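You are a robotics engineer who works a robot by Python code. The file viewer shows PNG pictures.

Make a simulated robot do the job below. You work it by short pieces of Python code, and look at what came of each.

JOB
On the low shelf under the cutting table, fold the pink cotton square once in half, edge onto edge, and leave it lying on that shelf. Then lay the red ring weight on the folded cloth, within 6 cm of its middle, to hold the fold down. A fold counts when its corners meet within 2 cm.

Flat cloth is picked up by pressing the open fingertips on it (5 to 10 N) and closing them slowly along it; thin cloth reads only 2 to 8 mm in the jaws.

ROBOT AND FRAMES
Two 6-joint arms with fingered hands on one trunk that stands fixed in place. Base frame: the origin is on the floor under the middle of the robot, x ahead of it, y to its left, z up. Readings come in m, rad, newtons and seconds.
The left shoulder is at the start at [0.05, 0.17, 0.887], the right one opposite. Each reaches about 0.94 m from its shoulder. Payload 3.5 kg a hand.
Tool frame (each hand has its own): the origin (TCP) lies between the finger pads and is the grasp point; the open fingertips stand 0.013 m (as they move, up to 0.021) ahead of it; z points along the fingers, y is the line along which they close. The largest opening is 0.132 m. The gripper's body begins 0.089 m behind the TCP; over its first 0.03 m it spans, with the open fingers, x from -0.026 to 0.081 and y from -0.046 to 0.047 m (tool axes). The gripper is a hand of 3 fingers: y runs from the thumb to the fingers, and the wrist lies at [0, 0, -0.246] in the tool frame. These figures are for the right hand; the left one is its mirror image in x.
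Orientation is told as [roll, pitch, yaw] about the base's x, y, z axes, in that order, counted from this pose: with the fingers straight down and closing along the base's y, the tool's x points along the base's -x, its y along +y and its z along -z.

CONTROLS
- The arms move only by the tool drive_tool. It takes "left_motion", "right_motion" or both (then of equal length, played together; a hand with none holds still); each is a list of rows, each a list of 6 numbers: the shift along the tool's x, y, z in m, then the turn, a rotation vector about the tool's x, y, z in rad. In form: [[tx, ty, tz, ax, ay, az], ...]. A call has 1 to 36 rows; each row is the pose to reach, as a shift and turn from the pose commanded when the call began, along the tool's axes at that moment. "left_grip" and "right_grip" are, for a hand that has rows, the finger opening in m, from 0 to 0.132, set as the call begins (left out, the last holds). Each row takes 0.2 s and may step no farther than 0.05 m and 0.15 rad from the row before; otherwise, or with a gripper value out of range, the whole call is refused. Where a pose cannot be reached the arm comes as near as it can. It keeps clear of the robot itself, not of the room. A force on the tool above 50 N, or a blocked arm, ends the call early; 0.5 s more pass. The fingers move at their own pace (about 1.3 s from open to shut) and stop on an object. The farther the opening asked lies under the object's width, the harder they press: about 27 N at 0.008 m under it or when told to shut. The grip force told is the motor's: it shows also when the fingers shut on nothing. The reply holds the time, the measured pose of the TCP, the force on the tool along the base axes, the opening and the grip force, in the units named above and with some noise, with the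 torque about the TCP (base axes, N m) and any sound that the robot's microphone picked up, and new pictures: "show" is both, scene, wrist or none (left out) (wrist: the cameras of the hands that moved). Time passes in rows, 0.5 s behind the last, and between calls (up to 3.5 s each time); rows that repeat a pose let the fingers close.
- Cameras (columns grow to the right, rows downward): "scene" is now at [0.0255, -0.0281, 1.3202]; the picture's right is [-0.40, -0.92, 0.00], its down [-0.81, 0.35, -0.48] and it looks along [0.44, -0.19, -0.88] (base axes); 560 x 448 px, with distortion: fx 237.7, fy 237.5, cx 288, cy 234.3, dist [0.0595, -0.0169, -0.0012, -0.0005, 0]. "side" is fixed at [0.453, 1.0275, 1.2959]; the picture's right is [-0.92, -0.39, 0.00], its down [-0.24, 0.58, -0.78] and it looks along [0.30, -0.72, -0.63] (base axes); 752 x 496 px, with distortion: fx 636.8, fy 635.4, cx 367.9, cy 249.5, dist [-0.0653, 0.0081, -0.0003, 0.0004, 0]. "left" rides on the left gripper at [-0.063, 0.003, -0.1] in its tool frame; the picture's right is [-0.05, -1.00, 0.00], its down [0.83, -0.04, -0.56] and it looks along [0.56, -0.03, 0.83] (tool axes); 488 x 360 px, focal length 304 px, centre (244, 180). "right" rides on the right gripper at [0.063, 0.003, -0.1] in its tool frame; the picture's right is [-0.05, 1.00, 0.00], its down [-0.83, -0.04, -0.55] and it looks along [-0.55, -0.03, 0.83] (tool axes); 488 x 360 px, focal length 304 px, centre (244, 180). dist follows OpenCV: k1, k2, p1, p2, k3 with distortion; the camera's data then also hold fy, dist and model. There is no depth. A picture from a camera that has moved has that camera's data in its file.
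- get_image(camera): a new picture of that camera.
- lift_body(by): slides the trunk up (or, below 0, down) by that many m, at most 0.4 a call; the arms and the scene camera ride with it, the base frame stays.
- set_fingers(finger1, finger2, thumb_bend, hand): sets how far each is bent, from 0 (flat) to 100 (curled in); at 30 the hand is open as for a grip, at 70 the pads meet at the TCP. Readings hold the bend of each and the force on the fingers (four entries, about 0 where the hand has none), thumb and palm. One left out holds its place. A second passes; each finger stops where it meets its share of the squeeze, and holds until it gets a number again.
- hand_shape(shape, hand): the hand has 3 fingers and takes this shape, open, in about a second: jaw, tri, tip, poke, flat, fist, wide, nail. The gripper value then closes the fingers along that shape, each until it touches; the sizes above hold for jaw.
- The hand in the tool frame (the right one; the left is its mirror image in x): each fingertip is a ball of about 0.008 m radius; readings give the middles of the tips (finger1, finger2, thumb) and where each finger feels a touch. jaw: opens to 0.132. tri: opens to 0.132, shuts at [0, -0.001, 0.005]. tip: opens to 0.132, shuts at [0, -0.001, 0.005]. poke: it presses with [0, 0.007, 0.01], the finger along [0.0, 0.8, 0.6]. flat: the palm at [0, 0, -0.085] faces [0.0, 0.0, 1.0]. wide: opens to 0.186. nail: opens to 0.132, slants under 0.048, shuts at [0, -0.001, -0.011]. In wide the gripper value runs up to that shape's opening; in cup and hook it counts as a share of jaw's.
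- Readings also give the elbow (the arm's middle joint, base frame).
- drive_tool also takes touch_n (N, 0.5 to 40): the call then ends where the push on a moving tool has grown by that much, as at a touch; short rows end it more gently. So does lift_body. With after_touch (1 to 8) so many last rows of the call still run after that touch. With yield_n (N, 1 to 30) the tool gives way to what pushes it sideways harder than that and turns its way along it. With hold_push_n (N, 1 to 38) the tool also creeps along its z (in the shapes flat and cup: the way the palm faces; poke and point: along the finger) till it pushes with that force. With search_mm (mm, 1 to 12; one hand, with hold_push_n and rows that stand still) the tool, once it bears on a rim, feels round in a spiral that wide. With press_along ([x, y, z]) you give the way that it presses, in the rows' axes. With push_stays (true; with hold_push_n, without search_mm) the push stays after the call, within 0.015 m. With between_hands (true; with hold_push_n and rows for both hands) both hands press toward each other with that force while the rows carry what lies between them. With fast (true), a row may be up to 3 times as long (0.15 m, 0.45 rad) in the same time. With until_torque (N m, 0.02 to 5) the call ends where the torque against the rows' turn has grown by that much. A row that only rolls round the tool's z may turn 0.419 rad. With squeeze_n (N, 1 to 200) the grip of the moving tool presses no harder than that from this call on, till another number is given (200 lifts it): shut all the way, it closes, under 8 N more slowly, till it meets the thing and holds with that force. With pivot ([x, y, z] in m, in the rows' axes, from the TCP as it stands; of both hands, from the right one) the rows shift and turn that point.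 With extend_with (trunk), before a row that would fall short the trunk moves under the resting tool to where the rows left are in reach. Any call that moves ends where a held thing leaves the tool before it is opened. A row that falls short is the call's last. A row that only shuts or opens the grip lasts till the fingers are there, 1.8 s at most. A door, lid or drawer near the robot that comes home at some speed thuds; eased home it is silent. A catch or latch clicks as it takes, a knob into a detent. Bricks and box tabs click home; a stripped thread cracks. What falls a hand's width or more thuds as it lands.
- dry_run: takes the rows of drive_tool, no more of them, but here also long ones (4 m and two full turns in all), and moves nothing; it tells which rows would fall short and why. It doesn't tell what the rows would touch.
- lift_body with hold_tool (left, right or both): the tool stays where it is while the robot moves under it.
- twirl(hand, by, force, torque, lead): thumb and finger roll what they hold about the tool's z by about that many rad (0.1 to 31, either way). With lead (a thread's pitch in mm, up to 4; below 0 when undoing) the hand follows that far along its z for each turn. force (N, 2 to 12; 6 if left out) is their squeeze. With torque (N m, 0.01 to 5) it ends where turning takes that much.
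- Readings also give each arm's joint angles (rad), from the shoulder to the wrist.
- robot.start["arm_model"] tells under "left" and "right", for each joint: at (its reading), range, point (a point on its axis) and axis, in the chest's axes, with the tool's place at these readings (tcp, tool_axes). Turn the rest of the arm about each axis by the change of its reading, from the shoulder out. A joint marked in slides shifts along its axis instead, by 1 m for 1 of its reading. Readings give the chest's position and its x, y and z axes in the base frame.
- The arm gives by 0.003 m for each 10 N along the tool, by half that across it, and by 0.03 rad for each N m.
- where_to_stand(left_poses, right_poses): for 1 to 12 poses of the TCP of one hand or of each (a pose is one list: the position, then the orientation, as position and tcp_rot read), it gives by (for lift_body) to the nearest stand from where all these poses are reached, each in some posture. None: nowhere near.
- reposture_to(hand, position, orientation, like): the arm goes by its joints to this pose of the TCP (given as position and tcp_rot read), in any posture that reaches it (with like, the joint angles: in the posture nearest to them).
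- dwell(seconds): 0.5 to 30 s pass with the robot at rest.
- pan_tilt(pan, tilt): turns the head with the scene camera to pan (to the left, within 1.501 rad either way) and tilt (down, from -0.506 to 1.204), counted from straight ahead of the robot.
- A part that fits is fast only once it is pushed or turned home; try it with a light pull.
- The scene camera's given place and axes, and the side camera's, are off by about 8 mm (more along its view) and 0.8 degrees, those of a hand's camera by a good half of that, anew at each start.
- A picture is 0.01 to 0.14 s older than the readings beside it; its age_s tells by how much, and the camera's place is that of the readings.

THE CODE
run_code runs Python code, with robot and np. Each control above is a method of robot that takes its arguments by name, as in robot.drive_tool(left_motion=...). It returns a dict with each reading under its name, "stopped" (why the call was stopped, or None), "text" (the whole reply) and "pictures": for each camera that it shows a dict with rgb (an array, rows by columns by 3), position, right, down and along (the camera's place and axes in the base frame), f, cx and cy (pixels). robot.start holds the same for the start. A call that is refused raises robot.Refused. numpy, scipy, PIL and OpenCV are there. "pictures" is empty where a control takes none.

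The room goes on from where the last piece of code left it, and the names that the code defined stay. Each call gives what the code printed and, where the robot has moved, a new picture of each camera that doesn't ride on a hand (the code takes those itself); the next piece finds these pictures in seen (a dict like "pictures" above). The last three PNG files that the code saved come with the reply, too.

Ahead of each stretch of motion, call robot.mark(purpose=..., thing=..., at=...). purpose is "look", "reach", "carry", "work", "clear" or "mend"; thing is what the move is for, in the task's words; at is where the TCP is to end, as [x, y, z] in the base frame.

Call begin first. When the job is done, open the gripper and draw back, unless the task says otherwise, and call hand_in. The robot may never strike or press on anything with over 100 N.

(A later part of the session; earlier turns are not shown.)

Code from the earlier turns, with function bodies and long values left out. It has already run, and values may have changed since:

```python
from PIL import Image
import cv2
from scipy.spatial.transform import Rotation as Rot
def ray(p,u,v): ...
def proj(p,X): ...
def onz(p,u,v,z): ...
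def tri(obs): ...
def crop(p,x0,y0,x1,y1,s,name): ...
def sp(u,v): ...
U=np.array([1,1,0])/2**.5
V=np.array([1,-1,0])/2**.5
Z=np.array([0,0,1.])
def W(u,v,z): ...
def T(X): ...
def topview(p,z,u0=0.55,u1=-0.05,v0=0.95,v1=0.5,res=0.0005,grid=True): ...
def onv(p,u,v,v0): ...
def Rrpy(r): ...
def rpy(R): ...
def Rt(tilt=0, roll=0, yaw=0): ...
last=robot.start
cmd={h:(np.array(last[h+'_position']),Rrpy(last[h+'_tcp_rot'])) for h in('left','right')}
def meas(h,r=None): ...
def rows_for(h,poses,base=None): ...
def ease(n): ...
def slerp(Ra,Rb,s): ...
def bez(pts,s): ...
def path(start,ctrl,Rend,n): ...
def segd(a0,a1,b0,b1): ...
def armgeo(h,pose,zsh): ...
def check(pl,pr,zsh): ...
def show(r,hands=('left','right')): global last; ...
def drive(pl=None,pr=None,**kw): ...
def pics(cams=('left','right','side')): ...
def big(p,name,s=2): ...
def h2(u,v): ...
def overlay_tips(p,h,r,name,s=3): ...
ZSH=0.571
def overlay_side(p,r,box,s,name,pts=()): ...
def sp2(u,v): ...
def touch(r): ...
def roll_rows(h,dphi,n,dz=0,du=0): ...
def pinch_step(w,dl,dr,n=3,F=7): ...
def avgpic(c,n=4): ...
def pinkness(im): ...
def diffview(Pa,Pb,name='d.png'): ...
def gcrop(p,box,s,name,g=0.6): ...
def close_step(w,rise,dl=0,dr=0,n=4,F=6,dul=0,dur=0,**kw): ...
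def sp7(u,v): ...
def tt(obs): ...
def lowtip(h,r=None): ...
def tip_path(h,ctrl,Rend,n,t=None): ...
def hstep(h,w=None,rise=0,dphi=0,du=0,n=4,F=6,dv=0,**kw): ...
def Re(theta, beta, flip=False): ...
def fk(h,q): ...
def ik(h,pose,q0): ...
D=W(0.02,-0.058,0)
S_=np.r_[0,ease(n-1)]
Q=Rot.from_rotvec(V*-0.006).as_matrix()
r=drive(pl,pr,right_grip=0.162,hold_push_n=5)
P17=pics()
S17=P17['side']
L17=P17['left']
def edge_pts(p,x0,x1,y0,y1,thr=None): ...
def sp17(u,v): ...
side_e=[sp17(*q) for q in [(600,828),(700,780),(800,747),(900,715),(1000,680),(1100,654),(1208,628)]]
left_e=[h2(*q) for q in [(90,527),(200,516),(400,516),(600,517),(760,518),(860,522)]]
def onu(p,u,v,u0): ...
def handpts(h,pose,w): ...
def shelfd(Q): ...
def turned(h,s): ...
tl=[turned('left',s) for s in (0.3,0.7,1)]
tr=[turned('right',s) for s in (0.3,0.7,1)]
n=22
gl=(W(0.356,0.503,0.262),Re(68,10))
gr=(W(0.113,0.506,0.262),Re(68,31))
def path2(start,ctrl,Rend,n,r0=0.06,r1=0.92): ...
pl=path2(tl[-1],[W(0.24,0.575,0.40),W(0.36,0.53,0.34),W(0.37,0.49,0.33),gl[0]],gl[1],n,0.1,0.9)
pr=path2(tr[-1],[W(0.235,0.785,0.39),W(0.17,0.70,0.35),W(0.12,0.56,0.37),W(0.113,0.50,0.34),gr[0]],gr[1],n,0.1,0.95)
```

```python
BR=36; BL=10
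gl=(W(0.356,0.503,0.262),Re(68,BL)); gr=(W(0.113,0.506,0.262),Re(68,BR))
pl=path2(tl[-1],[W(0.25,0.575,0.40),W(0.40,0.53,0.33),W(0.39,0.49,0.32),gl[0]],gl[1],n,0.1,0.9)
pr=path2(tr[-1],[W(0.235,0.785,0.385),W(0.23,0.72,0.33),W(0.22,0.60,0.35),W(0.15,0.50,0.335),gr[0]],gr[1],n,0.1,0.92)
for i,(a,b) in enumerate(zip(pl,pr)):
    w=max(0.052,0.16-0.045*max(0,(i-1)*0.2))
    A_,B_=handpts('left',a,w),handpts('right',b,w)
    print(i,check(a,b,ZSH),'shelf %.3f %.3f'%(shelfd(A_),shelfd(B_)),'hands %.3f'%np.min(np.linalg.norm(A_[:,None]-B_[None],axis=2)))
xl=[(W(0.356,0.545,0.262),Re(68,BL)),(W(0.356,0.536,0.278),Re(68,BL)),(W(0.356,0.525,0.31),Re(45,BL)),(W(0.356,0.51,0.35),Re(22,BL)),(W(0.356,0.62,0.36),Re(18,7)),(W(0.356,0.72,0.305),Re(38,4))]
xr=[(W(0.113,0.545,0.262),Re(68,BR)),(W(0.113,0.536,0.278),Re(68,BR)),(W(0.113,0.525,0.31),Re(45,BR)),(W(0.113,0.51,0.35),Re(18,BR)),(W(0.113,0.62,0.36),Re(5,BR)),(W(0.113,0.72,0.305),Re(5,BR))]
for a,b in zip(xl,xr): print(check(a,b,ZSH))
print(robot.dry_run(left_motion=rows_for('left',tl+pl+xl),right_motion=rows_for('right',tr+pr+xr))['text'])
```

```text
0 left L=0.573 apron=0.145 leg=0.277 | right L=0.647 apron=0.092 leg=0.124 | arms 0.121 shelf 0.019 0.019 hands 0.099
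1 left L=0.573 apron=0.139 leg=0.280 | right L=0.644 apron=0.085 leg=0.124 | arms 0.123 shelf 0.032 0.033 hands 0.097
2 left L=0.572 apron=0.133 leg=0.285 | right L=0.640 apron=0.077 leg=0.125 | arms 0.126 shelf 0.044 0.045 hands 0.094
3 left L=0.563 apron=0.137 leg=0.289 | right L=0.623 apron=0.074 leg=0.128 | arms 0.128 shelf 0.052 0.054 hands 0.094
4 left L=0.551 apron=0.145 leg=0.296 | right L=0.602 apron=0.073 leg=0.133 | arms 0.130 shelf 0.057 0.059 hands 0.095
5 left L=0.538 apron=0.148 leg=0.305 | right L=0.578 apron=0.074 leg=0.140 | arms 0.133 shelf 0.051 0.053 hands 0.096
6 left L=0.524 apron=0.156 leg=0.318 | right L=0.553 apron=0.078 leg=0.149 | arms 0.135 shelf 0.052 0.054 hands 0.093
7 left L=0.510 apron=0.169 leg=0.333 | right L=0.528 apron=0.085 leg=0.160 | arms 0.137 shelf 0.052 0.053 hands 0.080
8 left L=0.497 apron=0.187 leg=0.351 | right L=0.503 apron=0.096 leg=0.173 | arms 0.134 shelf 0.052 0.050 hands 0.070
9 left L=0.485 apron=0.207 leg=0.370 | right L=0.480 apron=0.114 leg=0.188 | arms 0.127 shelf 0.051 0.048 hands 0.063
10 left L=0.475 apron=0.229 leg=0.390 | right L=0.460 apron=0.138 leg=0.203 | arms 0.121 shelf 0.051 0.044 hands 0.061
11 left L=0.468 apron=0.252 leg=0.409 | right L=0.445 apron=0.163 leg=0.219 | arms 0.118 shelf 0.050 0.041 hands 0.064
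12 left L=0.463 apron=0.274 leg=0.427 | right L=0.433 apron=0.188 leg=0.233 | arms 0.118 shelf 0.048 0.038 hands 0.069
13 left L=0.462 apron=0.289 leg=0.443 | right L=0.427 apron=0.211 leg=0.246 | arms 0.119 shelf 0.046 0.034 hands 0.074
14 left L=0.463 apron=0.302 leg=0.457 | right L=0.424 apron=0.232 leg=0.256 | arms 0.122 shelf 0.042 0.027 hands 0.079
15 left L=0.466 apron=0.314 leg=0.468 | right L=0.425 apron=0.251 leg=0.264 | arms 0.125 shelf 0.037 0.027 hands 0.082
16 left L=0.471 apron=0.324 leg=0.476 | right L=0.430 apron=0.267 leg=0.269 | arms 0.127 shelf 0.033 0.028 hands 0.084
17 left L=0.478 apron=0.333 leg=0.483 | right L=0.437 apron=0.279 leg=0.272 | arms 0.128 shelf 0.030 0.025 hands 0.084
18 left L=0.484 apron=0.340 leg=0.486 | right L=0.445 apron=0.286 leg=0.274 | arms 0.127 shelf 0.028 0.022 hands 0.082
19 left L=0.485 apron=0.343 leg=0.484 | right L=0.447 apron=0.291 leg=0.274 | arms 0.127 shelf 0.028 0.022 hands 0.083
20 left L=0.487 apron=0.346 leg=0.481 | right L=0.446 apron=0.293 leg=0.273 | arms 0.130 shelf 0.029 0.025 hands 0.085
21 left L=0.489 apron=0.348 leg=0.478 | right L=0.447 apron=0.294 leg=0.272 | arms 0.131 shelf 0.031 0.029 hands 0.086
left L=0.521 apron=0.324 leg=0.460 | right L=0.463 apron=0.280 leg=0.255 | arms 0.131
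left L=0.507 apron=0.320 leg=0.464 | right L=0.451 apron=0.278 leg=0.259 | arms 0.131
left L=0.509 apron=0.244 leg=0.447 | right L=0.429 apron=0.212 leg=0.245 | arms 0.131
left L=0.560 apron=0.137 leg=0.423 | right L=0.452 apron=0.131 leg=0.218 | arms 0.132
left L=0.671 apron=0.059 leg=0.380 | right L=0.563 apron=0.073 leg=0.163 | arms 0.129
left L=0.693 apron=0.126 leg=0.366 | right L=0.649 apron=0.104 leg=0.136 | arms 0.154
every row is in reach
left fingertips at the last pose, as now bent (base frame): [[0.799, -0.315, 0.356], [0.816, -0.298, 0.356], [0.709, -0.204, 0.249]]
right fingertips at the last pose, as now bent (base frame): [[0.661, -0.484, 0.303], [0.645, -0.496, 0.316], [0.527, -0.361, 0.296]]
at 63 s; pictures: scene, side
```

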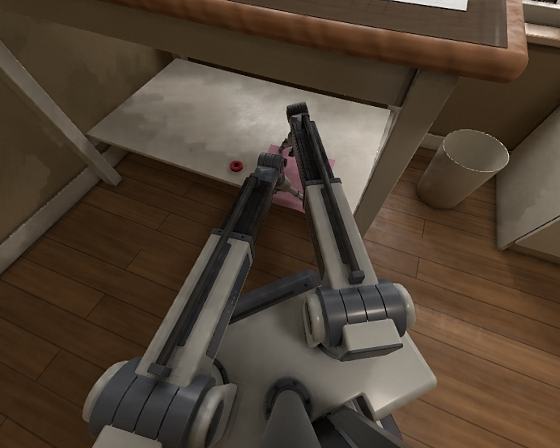

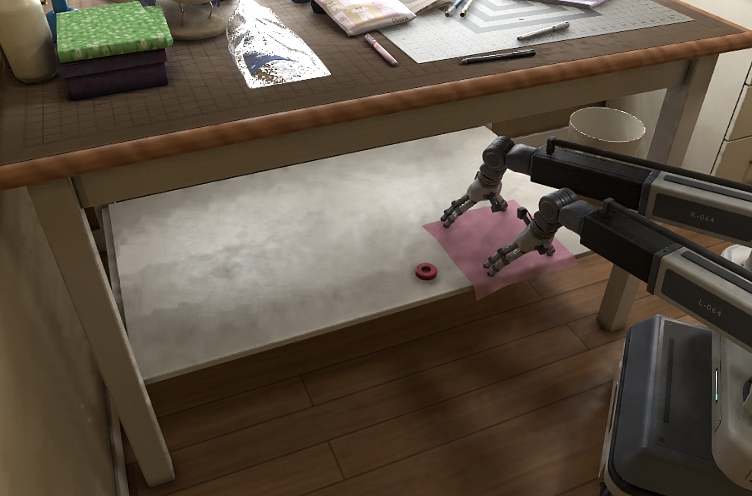

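```python
pl=path2(tl[-1],[W(0.26,0.575,0.40),W(0.46,0.52,0.33),W(0.42,0.48,0.32),gl[0]],gl[1],n,0.1,0.9)
worst=[9,9,9]
for i,(a,b) in enumerate(zip(pl,pr)):
    w=max(0.052,0.16-0.045*max(0,(i-1)*0.2))
    A_,B_=handpts('left',a,w),handpts('right',b,w)
    worst=[min(worst[0],shelfd(A_)),min(worst[1],np.min(np.linalg.norm(A_[:,None]-B_[None],axis=2))),min(worst[2],float(check(a,b,ZSH).split()[-1]))]
print(worst)
d=robot.dry_run(left_motion=rows_for('left',tl+pl),right_motion=rows_for('right',tr+pr)); print(d['text'].split('\n')[0])
if 'every row' in d['text'] and worst[1]>0.075:
    robot.mark(purpose='work',thing='pink cotton square',at=list(map(float,tl[-1][0])))
    r=drive(tl+pl[:2],tr+pr[:2]); show(r)
    if r['stopped']: 
        print('stopped',r['stopped'])
    robot.mark(purpose='reach',thing='pink cotton square',at=list(map(float,gr[0])))
    if not r['stopped']:
        r=drive(pl[2:],pr[2:],left_grip=0.052,right_grip=0.052,squeeze_n=200); show(r)
    P18=pics(); big(P18['left'],'l.png'); big(P18['right'],'r.png'); crop(P18['side'],405,185,625,335,6,'s.png')
```

```text
[0.018804050904997482, np.float64(0.08648001239916231), 0.122]
every row is in reach
t 65.1 stopped None chest [0.0005, -0.0008, 0.5705]
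left uvz [0.244  0.5694 0.2929] cmd err [-0.0019 -0.0005 -0.0065] roterr [ 0.0096  0.0098 -0.0024] F [ 0.9192 -0.6364  0.7   ] Tq [-0.0212  0.0071  0.01  ] w 0.158 gf 0.1 ff [0.1, 0.1, 0.0, 0.0, 0.0, 0.1]
    tips [[(0.3317), (0.5822), (0.3028)], [(0.332), (0.5601), (0.2945)], [(0.1554), (0.5652), (0.2935)]] tool [[-0.0117, 0.0884, -0.003], [0.0119, 0.0877, -0.0032], [-0.0002, -0.0886, -0.0037]]
right uvz [0.2372 0.7835 0.2933] cmd err [ 0.0016 -0.001  -0.0067] roterr [ 0.0058  0.0041 -0.0029] F [-0.3536  0.3536 -1.    ] Tq [ 0.0071  0.0071 -0.03  ] w 0.1601 gf 0.1 ff [0.0, 0.0, 0.0, 0.0, 0.0, 0.0]
    tips [[(0.3258), (0.7751), (0.2951)], [(0.3244), (0.7988), (0.303)], [(0.1472), (0.7778), (0.2961)]] tool [[0.0122, 0.0881, -0.0034], [-0.0128, 0.0881, -0.0043], [-0.0001, -0.09, -0.005]]
t 69.7 stopped None chest [0.0003, -0.0004, 0.5705]
left uvz [0.3553 0.5031 0.2569] cmd err [-0.0007  0.0001 -0.0051] roterr [ 0.0055  0.0101 -0.0032] F [ 0.0707 -0.3536  0.4   ] Tq [0.0141 0.0283 0.04  ] w 0.0524 gf 0.1 ff [0.0, 0.0, 0.0, 0.1, 0.0, 0.1]
    tips [[(0.3424), (0.5185), (0.2873)], [(0.3658), (0.5218), (0.2846)], [(0.3548), (0.4931), (0.2237)]] tool [[-0.0119, 0.0341, 0.0048], [0.0118, 0.0326, 0.0048], [-0.0003, -0.0345, 0.0034]]
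right uvz [0.1137 0.5059 0.2577] cmd err [ 0.0007 -0.0001 -0.0043] roterr [0.0083 0.0032 0.    ] F [ 0.0707 -0.0707  0.8   ] Tq [ 0.0141 -0.0424 -0.04  ] w 0.0515 gf 0.0 ff [0.1, 0.0, 0.1, 0.0, 0.0, 0.0]
    tips [[(0.1205), (0.5296), (0.2845)], [(0.1009), (0.5157), (0.2901)], [(0.1118), (0.4957), (0.224)]] tool [[0.0124, 0.0338, 0.0054], [-0.0122, 0.0338, 0.0048], [0.0004, -0.035, 0.004]]
at 70 s; pictures: scene, side, l.png, r.png, s.png
```

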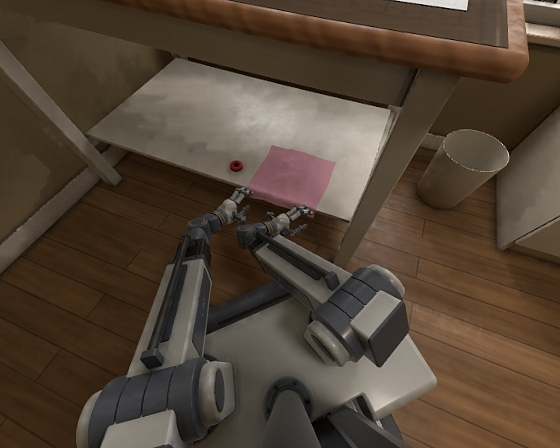

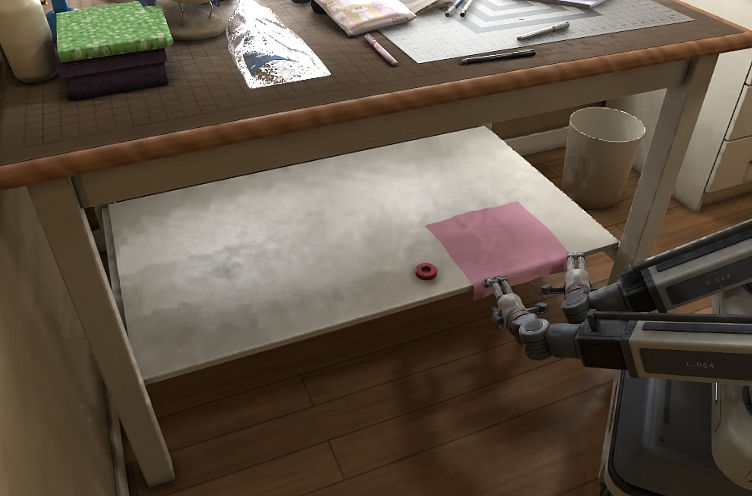

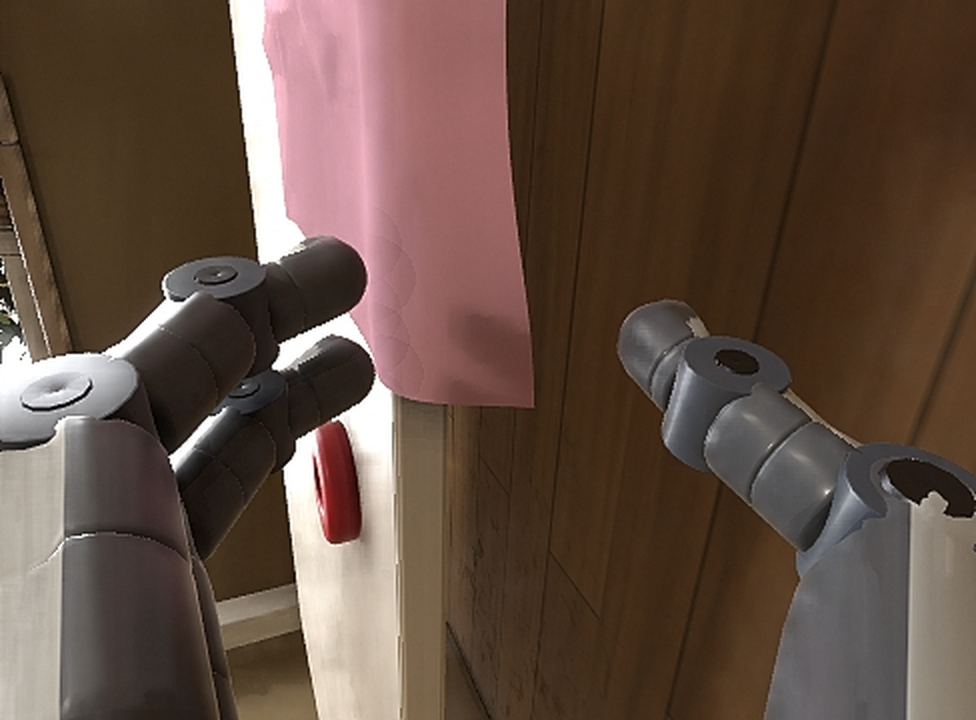

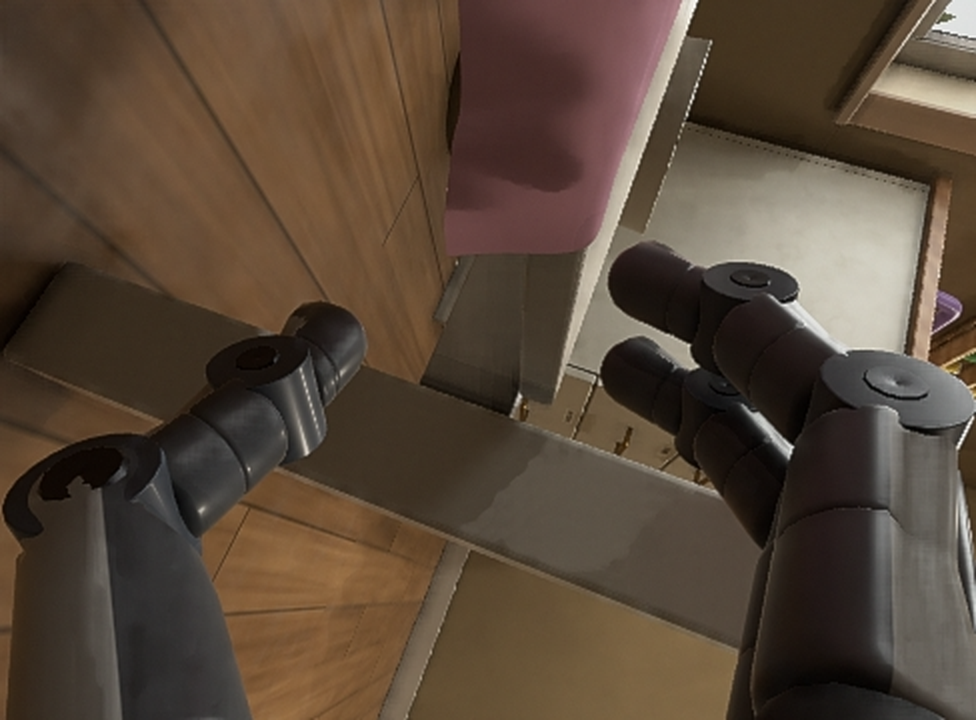

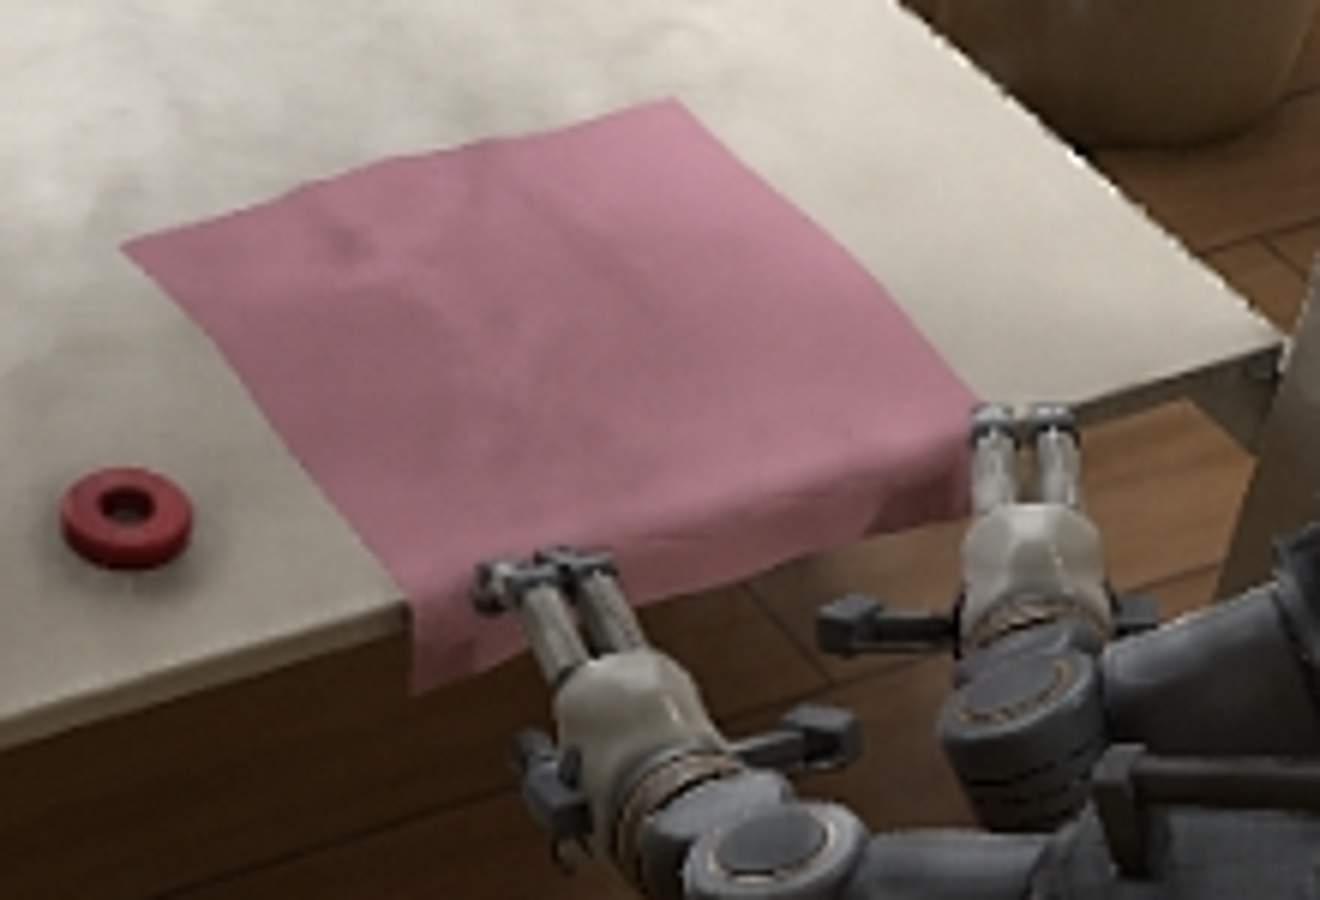

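```python
S18=P18['side']; L18=P18['left']; R18=P18['right']; C18=seen['scene']
def sp18(u,v): return (405+(u+0.5)/6-0.5,185+(v+0.5)/6-0.5)
print('NL',tt([(L18,*h2(535,408)),(S18,*sp18(414,696))]))
print('hinge L (cloth side edge over shelf edge)',tt([(L18,*h2(397,396)),(S18,*sp18(408,598))]))
print('FL',T(onz(S18,*sp18(119,246),0.27)),'FR',T(onz(S18,*sp18(672,96),0.27)))
for u0 in (0.078,0.083,0.088): print('NR',onu(R18,*h2(447,255),u0),'side edge',[onu(R18,*h2(*q),u0) for q in ((520,253),(570,253),(590,245))])
print('NL side edge',[onu(L18,*h2(*q),0.382) for q in ((535,408),(470,405),(420,401),(395,392),(375,365))])
# shelf front edges as lines along u: intersect in the v-z plane from two cameras
def vz(obs):
    A=np.zeros((2,2)); b=np.zeros(2)
    for p,u,v in obs:
        o,r=ray(p,u,v); o=T(o)[1:]; r=T(r)[1:]; r/=np.linalg.norm(r); M=np.eye(2)-np.outer(r,r); A+=M; b+=M@o
    return np.linalg.solve(A,b)
print('top edge L',vz([(L18,*h2(396,500)),(S18,*sp18(300,632))]),'bottom edge L',vz([(L18,*h2(446,500)),(S18,*sp18(300,662))]))
print('top edge R',vz([(R18,*h2(572,300)),(S18,*sp18(1150,382))]),'bottom edge R',vz([(R18,*h2(524,300)),(S18,*sp18(1150,410))]))
print('free edge L',vz([(L18,*h2(522,260)),(S18,*sp18(500,664))]),'free edge R',vz([(R18,*h2(449,170)),(S18,*sp18(940,522))]))
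gcrop(C18,(225,140,355,240),10,'sc.png',0.7); gcrop(avgpic('right'),(170,40,370,220),6,'r.png',0.55)
```

```text
NL (array([0.3868, 0.5287, 0.2336]), array([0.0031, 0.0031]))
hinge L (cloth side edge over shelf edge) (array([0.3849, 0.5469, 0.2683]), array([0.0053, 0.0053]))
FL [0.3832 0.8081 0.27  ] FR [0.0867 0.8156 0.27  ]
NR [0.078  0.5391 0.23  ] side edge [array([0.078 , 0.5464, 0.2487]), array([0.078 , 0.5509, 0.2616]), array([0.078 , 0.5551, 0.266 ])]
NR [0.083  0.5366 0.2316] side edge [array([0.083 , 0.5436, 0.2497]), array([0.083 , 0.548 , 0.2621]), array([0.083 , 0.552 , 0.2664])]
NR [0.088  0.5341 0.2332] side edge [array([0.088 , 0.5409, 0.2507]), array([0.088 , 0.5451, 0.2627]), array([0.088 , 0.549 , 0.2667])]
NL side edge [array([0.382 , 0.5173, 0.2366]), array([0.382 , 0.5238, 0.2513]), array([0.382 , 0.5297, 0.2623]), array([0.382 , 0.5364, 0.2669]), array([0.382 , 0.5542, 0.2679])]
top edge L [0.5574 0.2621] bottom edge L [0.5573 0.2452]
top edge R [0.556  0.2639] bottom edge R [0.5555 0.2472]
free edge L [0.5357 0.2336] free edge R [0.5396 0.2347]
at 70 s; pictures: sc.png, r.png
```

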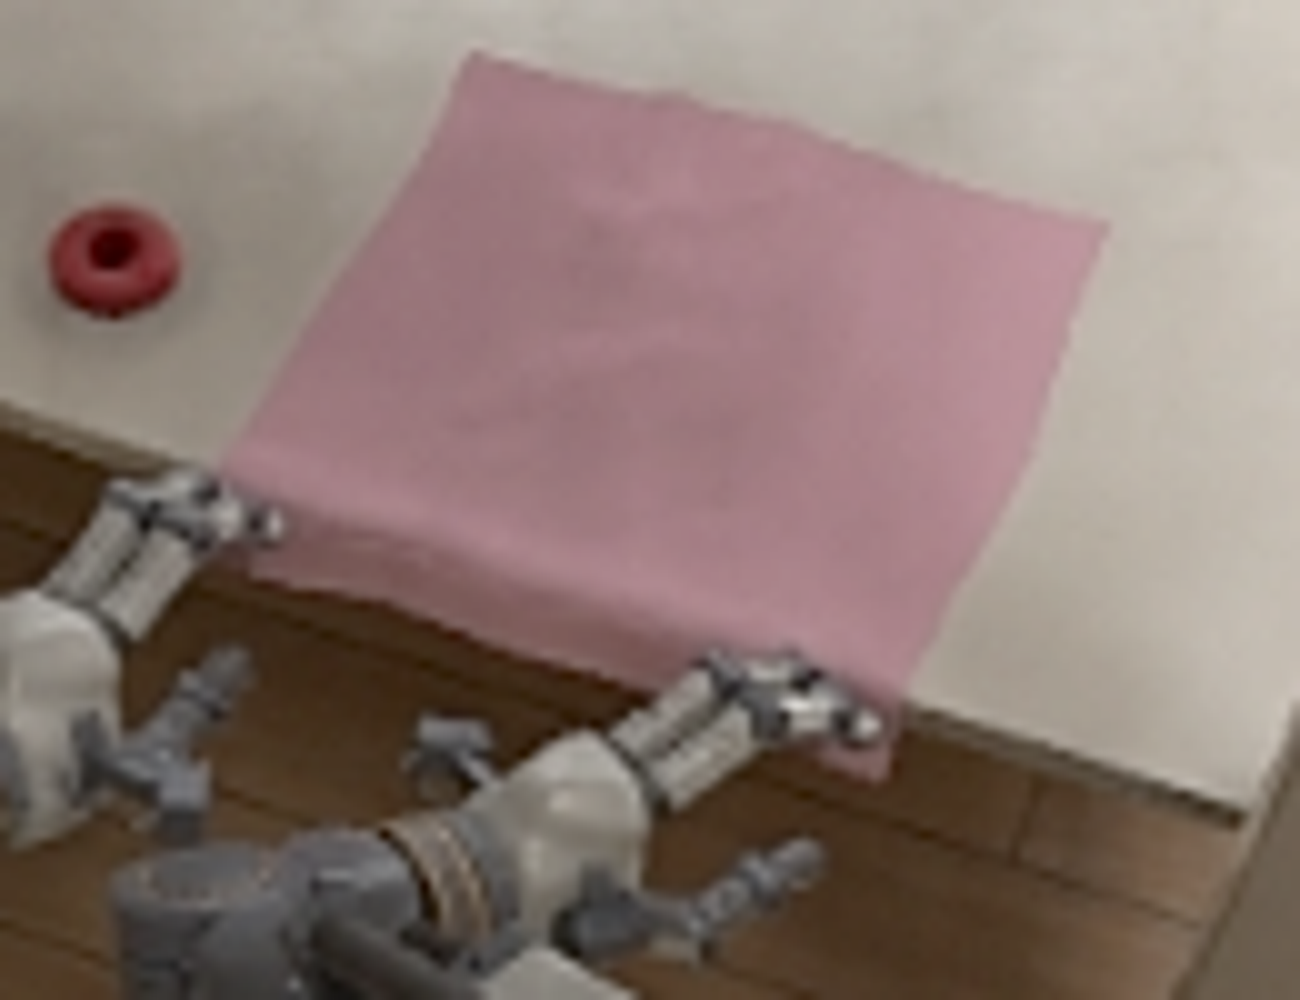

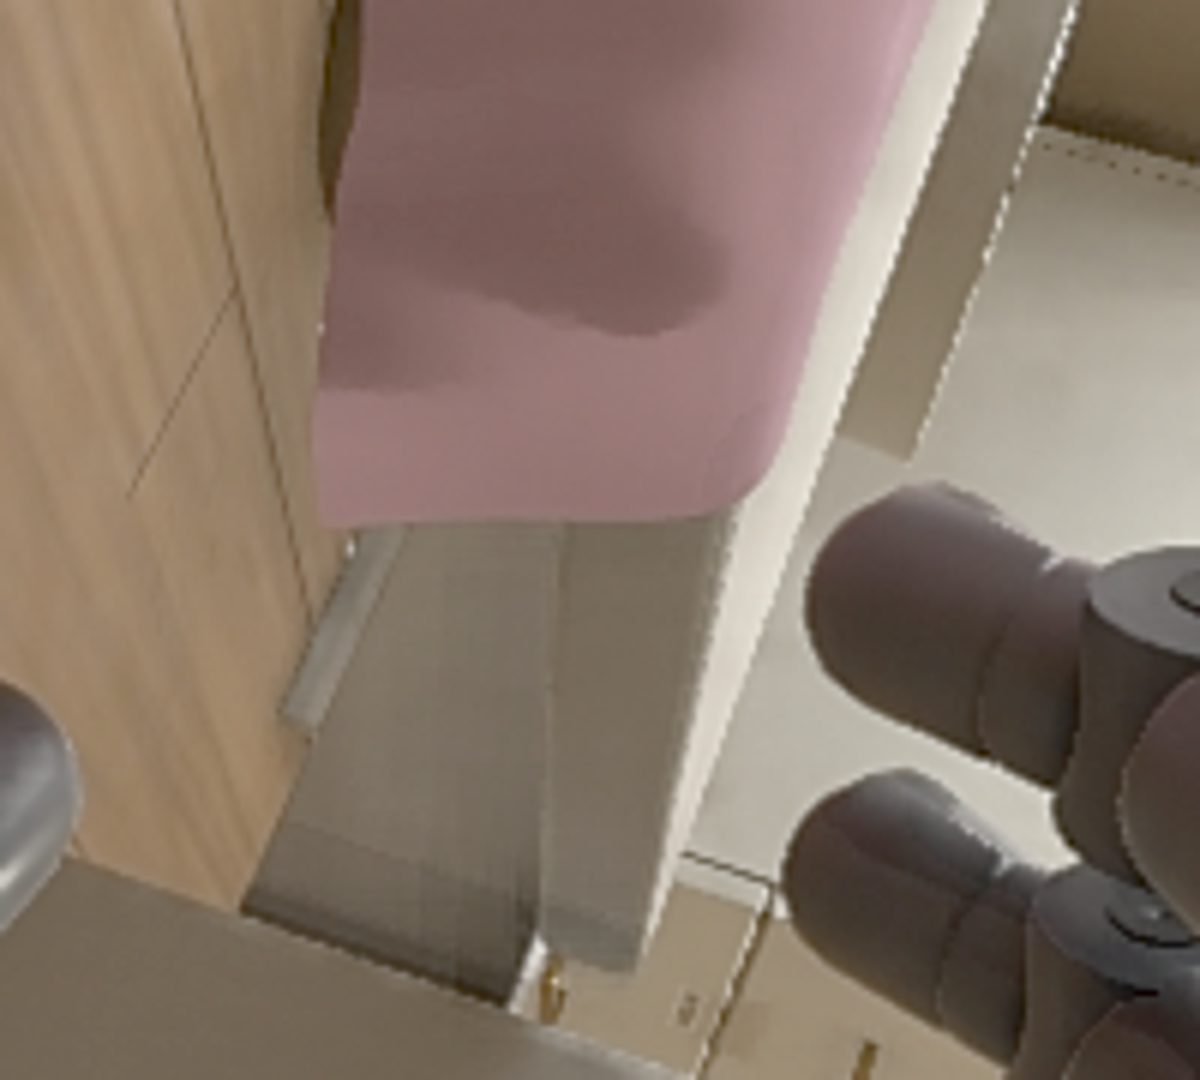

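```python
for h in('left','right'): cmd[h]=meas(h,last)
RL,RR=Re(68,BL),Re(68,BR)
def by_thumb(R,u,v,z,w):
    return (W(u,v,z)-R@np.array([0,-(w/2+0.0087),0.004]),R)
def by_y(R,u,v,z,y): return (W(u,v,z)-R@np.array([0,y,0.004]),R)
w=0.07
wayL=[(0.497,0.215),(0.505,0.214),(0.522,0.214),(0.540,0.215),(0.549,0.218),(0.550,0.224),(0.547,0.229),(0.541,0.235),(0.536,0.241),(0.533,0.247)]
wayR=[(0.499,0.215),(0.507,0.214),(0.524,0.214),(0.542,0.215),(0.551,0.218),(0.552,0.224),(0.549,0.229),(0.543,0.235),(0.538,0.241),(0.535,0.247)]
pl=[by_thumb(RL,0.357,v,z,w) for v,z in wayL]; pr=[by_thumb(RR,0.110,v,z,w) for v,z in wayR]
for a,b in zip(pl,pr): print(check(a,b,ZSH),T(b[0]),T(b[0]+b[1]@[0.012,0.0435,0.005]),T(b[0]+b[1]@[0.081,0,-0.089]))
robot.mark(purpose='reach',thing='pink cotton square',at=list(map(float,pr[-1][0])))
r=drive(pl,pr,left_grip=w,right_grip=w); show(r); touch(r)
P19=pics(); big(P19['left'],'l.png'); big(P19['right'],'r.png'); crop(P19['side'],405,185,625,335,6,'s.png')
```

```text
left L=0.497 apron=0.347 leg=0.476 | right L=0.452 apron=0.293 leg=0.269 | arms 0.133 [0.1124 0.5124 0.2567] [0.1191 0.539  0.2929] [0.2302 0.4898 0.2659]
left L=0.503 apron=0.343 leg=0.473 | right L=0.455 apron=0.291 leg=0.266 | arms 0.133 [0.1124 0.5204 0.2557] [0.1191 0.547  0.2919] [0.2302 0.4978 0.2649]
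left L=0.516 apron=0.333 leg=0.465 | right L=0.462 apron=0.285 leg=0.258 | arms 0.133 [0.1124 0.5374 0.2557] [0.1191 0.564  0.2919] [0.2302 0.5148 0.2649]
left L=0.529 apron=0.323 leg=0.458 | right L=0.470 apron=0.277 leg=0.251 | arms 0.133 [0.1124 0.5554 0.2567] [0.1191 0.582  0.2929] [0.2302 0.5328 0.2659]
left L=0.535 apron=0.316 leg=0.454 | right L=0.472 apron=0.272 leg=0.247 | arms 0.133 [0.1124 0.5644 0.2597] [0.1191 0.591  0.2959] [0.2302 0.5418 0.2689]
left L=0.534 apron=0.312 leg=0.454 | right L=0.470 apron=0.270 leg=0.246 | arms 0.133 [0.1124 0.5654 0.2657] [0.1191 0.592  0.3019] [0.2302 0.5428 0.2749]
left L=0.529 apron=0.311 leg=0.455 | right L=0.466 apron=0.270 leg=0.247 | arms 0.133 [0.1124 0.5624 0.2707] [0.1191 0.589  0.3069] [0.2302 0.5398 0.2799]
left L=0.522 apron=0.311 leg=0.457 | right L=0.460 apron=0.270 leg=0.250 | arms 0.133 [0.1124 0.5564 0.2767] [0.1191 0.583  0.3129] [0.2302 0.5338 0.2859]
left L=0.516 apron=0.310 leg=0.460 | right L=0.455 apron=0.270 leg=0.252 | arms 0.133 [0.1124 0.5514 0.2827] [0.1191 0.578  0.3189] [0.2302 0.5288 0.2919]
left L=0.511 apron=0.309 leg=0.461 | right L=0.451 apron=0.269 leg=0.254 | arms 0.133 [0.1124 0.5484 0.2887] [0.1191 0.575  0.3249] [0.2302 0.5258 0.2979]
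t 72.2 stopped None chest [0.0003, -0.0005, 0.5705]
left uvz [0.3597 0.5448 0.2903] cmd err [ 0.002  -0.0009  0.0013] roterr [ 0.0006  0.0032 -0.0028] F [-0.1414 -0.5657 -0.3   ] Tq [-0.0212 -0.0071 -0.02  ] w 0.0682 gf 0.0 ff [0.0, 0.0, 0.0, 0.0, 0.0, 0.1]
    tips [[(0.3472), (0.5644), (0.3289)], [(0.3711), (0.5678), (0.3264)], [(0.3594), (0.5314), (0.2481)]] tool [[-0.0115, 0.0432, 0.0058], [0.0127, 0.042, 0.0056], [0.0001, -0.0442, 0.0034]]
right uvz [0.1134 0.5466 0.2876] cmd err [ 0.0011 -0.0018 -0.0011] roterr [-0.0012 -0.002   0.0005] F [-0.2121 -0.0707  0.6   ] Tq [ 0.0141  0.     -0.03  ] w 0.0696 gf 0.1 ff [0.0, 0.0, 0.1, 0.0, 0.0, 0.0]
    tips [[(0.1201), (0.5736), (0.3221)], [(0.1013), (0.5596), (0.3288)], [(0.1108), (0.533), (0.246)]] tool [[0.0125, 0.0421, 0.006], [-0.0118, 0.0431, 0.0045], [-0.0003, -0.0437, 0.0039]]
at 72 s; pictures: scene, side, l.png, r.png, s.png
```

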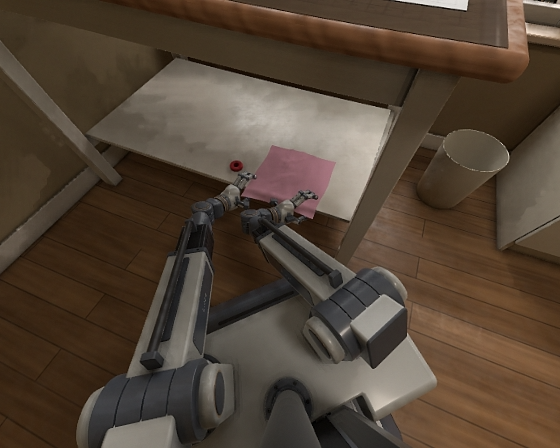

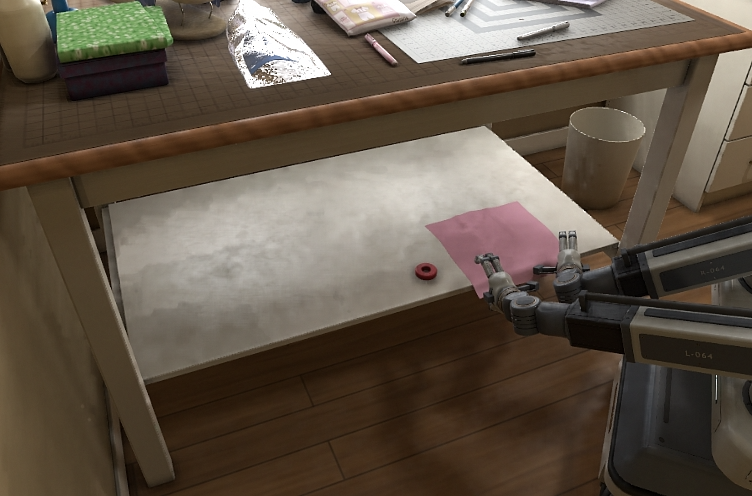

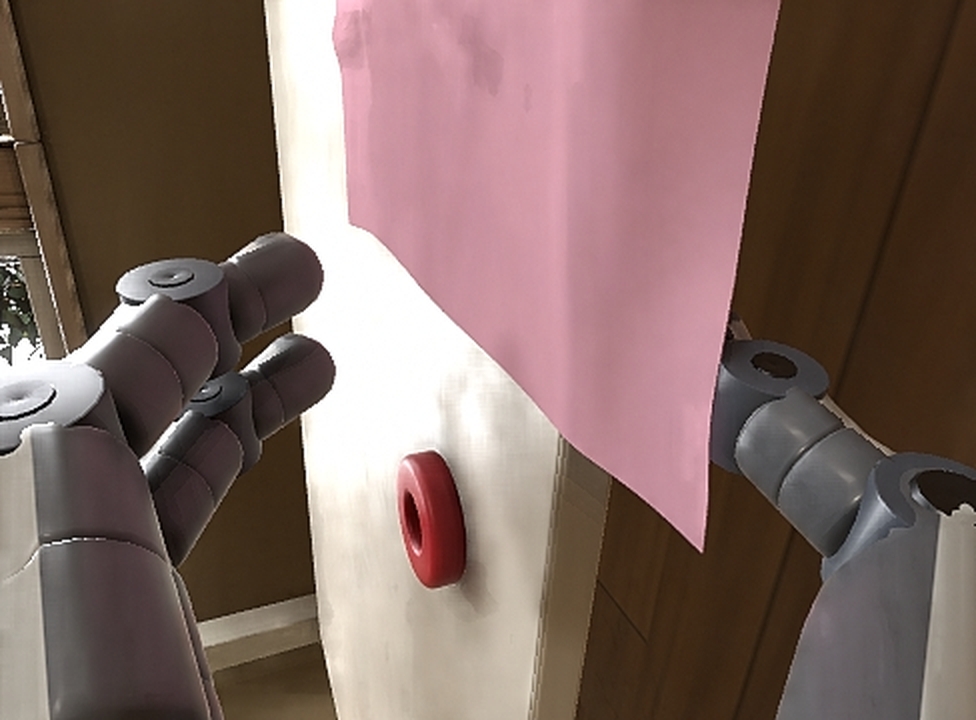

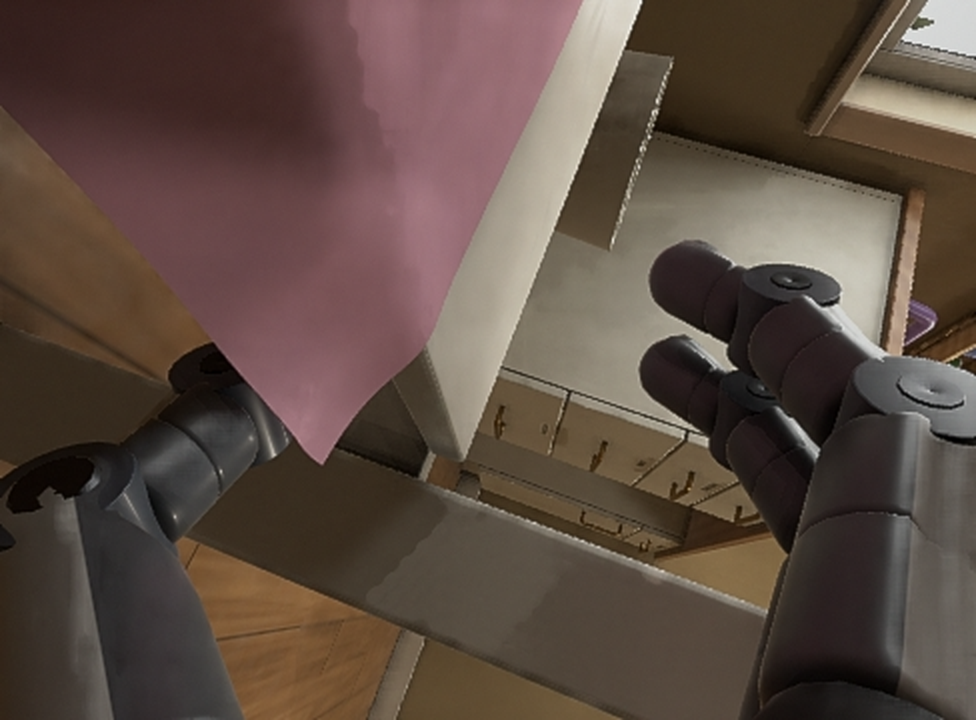

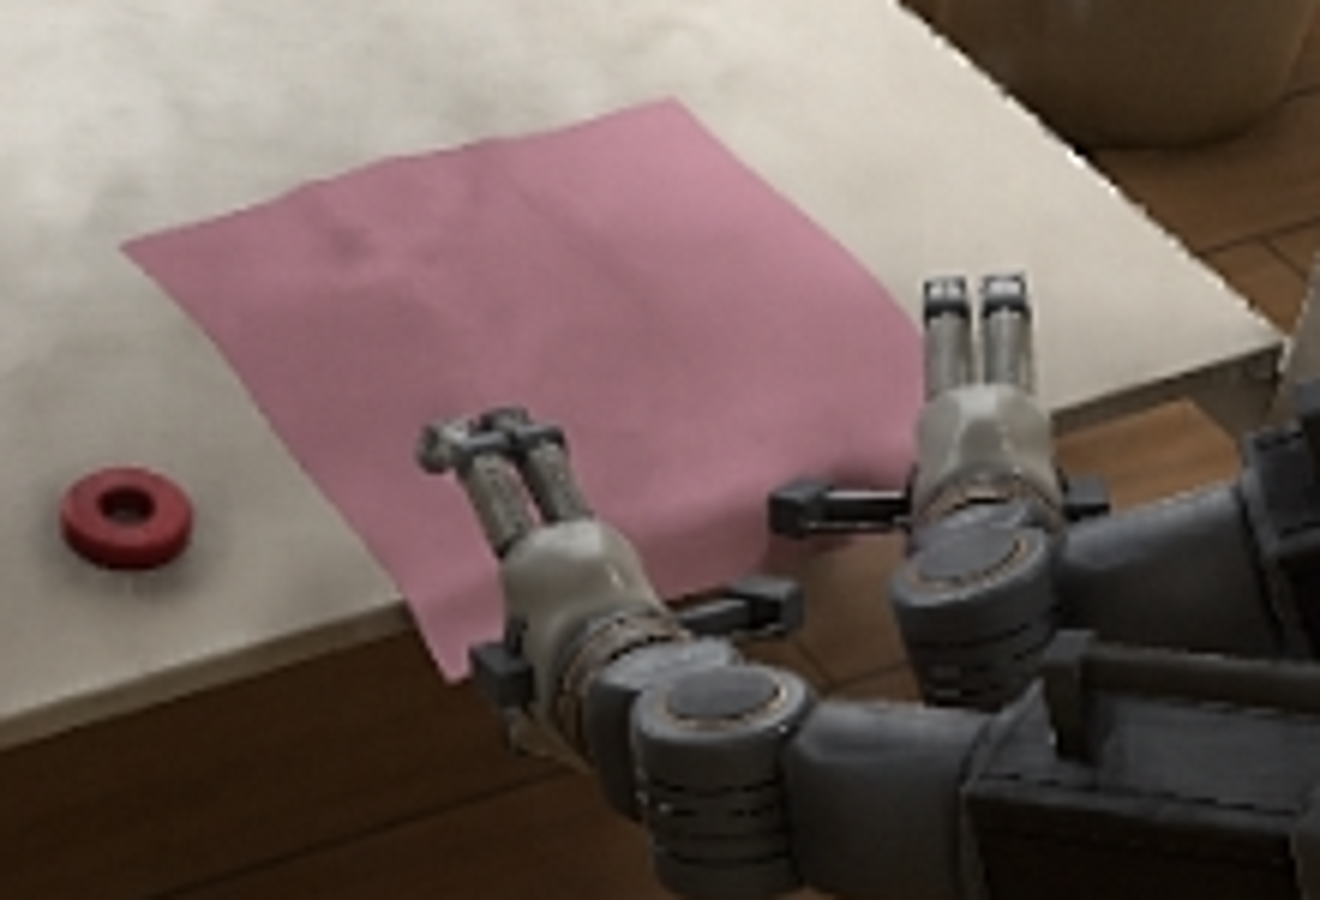

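```python
robot.mark(purpose='reach',thing='pink cotton square',at=list(map(float,by_y(RR,0.110,0.535,0.268,-0.006)[0])))
def lin(h,goal,ss): return [(cmd[h][0]+(goal[0]-cmd[h][0])*s,slerp(cmd[h][1],goal[1],s)) for s in ss]
ss=[0,0.3,0.65,1]
r=drive(lin('left',by_thumb(RL,0.357,0.534,0.259,0.035),ss),lin('right',by_thumb(RR,0.110,0.536,0.260,0.035),ss),left_grip=0.035,right_grip=0.035); show(r)
ss=[0,0.2,0.4,0.6,0.8,1,1,1]
r=drive(lin('left',by_y(RL,0.357,0.535,0.267,-0.006),ss),lin('right',by_y(RR,0.110,0.536,0.268,-0.006),ss),left_grip=0.0,right_grip=0.0,squeeze_n=6); show(r); touch(r)
P20=pics(); big(P20['left'],'l.png'); big(P20['right'],'r.png'); crop(P20['side'],405,185,625,335,6,'s.png')
```

```text
t 74.3 stopped None chest [0.0004, -0.0005, 0.5705]
left uvz [0.3586 0.5381 0.2856] cmd err [ 0.0009 -0.0021  0.0008] roterr [ 0.0006  0.0032 -0.0038] F [ 0.1414 -0.1414 -1.8   ] Tq [-0.0283  0.     -0.01  ] w 0.0351 gf 0.0 ff [0.0, 0.0, 0.1, 0.0, 0.0, 0.1]
    tips [[(0.3458), (0.5498), (0.3068)], [(0.3694), (0.5535), (0.3065)], [(0.3583), (0.5325), (0.2597)]] tool [[-0.012, 0.0241, 0.0051], [0.0118, 0.0251, 0.0044], [0.0003, -0.0261, 0.0045]]
right uvz [0.1123 0.5431 0.2854] cmd err [-0.0001  0.0002 -0.0001] roterr [-0.0009 -0.0006  0.0013] F [ 0.495   0.6364 -0.5   ] Tq [ 0.0354 -0.0354  0.    ] w 0.0351 gf 0.1 ff [0.0, 0.0, 0.0, 0.1, 0.1, 0.1]
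    tips [[(0.1191), (0.5627), (0.305)], [(0.1003), (0.5493), (0.3098)], [(0.1105), (0.5352), (0.2581)]] tool [[0.0119, 0.0255, 0.0048], [-0.0117, 0.025, 0.0044], [0.0003, -0.0283, 0.0034]]
t 77.6 stopped None chest [0.0003, -0.0004, 0.5705]
left uvz [0.3578 0.5325 0.2752] cmd err [ 0.0001 -0.0011  0.0012] roterr [ 0.0021  0.0004 -0.0019] F [-1.0607 -0.495  -0.5   ] Tq [-0.0141  0.0141 -0.01  ] w 0.0 gf 6.4 ff [0.0, 0.0, 0.0, 0.1, 0.1, 0.0]
    tips [[(0.3444), (0.5382), (0.2804)], [(0.368), (0.5425), (0.2752)], [(0.3562), (0.5358), (0.2685)]] tool [[-0.0126, 0.007, 0.0057], [0.0117, 0.0038, 0.0074], [-0.0006, -0.0049, 0.0058]]
right uvz [0.1139 0.5342 0.2757] cmd err [ 0.0016 -0.001   0.0009] roterr [-0.0028 -0.0031 -0.0011] F [ 0.9192 -0.495   2.1   ] Tq [-0.0495  0.0071  0.02  ] w 0.0001 gf 4.6 ff [0.4, 0.0, 0.0, 0.0, 0.1, 0.0]
    tips [[(0.1193), (0.547), (0.2748)], [(0.1), (0.5337), (0.2808)], [(0.1104), (0.5362), (0.2677)]] tool [[0.0116, 0.0039, 0.0067], [-0.0127, 0.0045, 0.0063], [0.0, -0.0067, 0.0059]]
right_touch: [[0.0149, -0.0009, 0.0101], -, -]
at 79 s; pictures: scene, side, l.png, r.png, s.png
```

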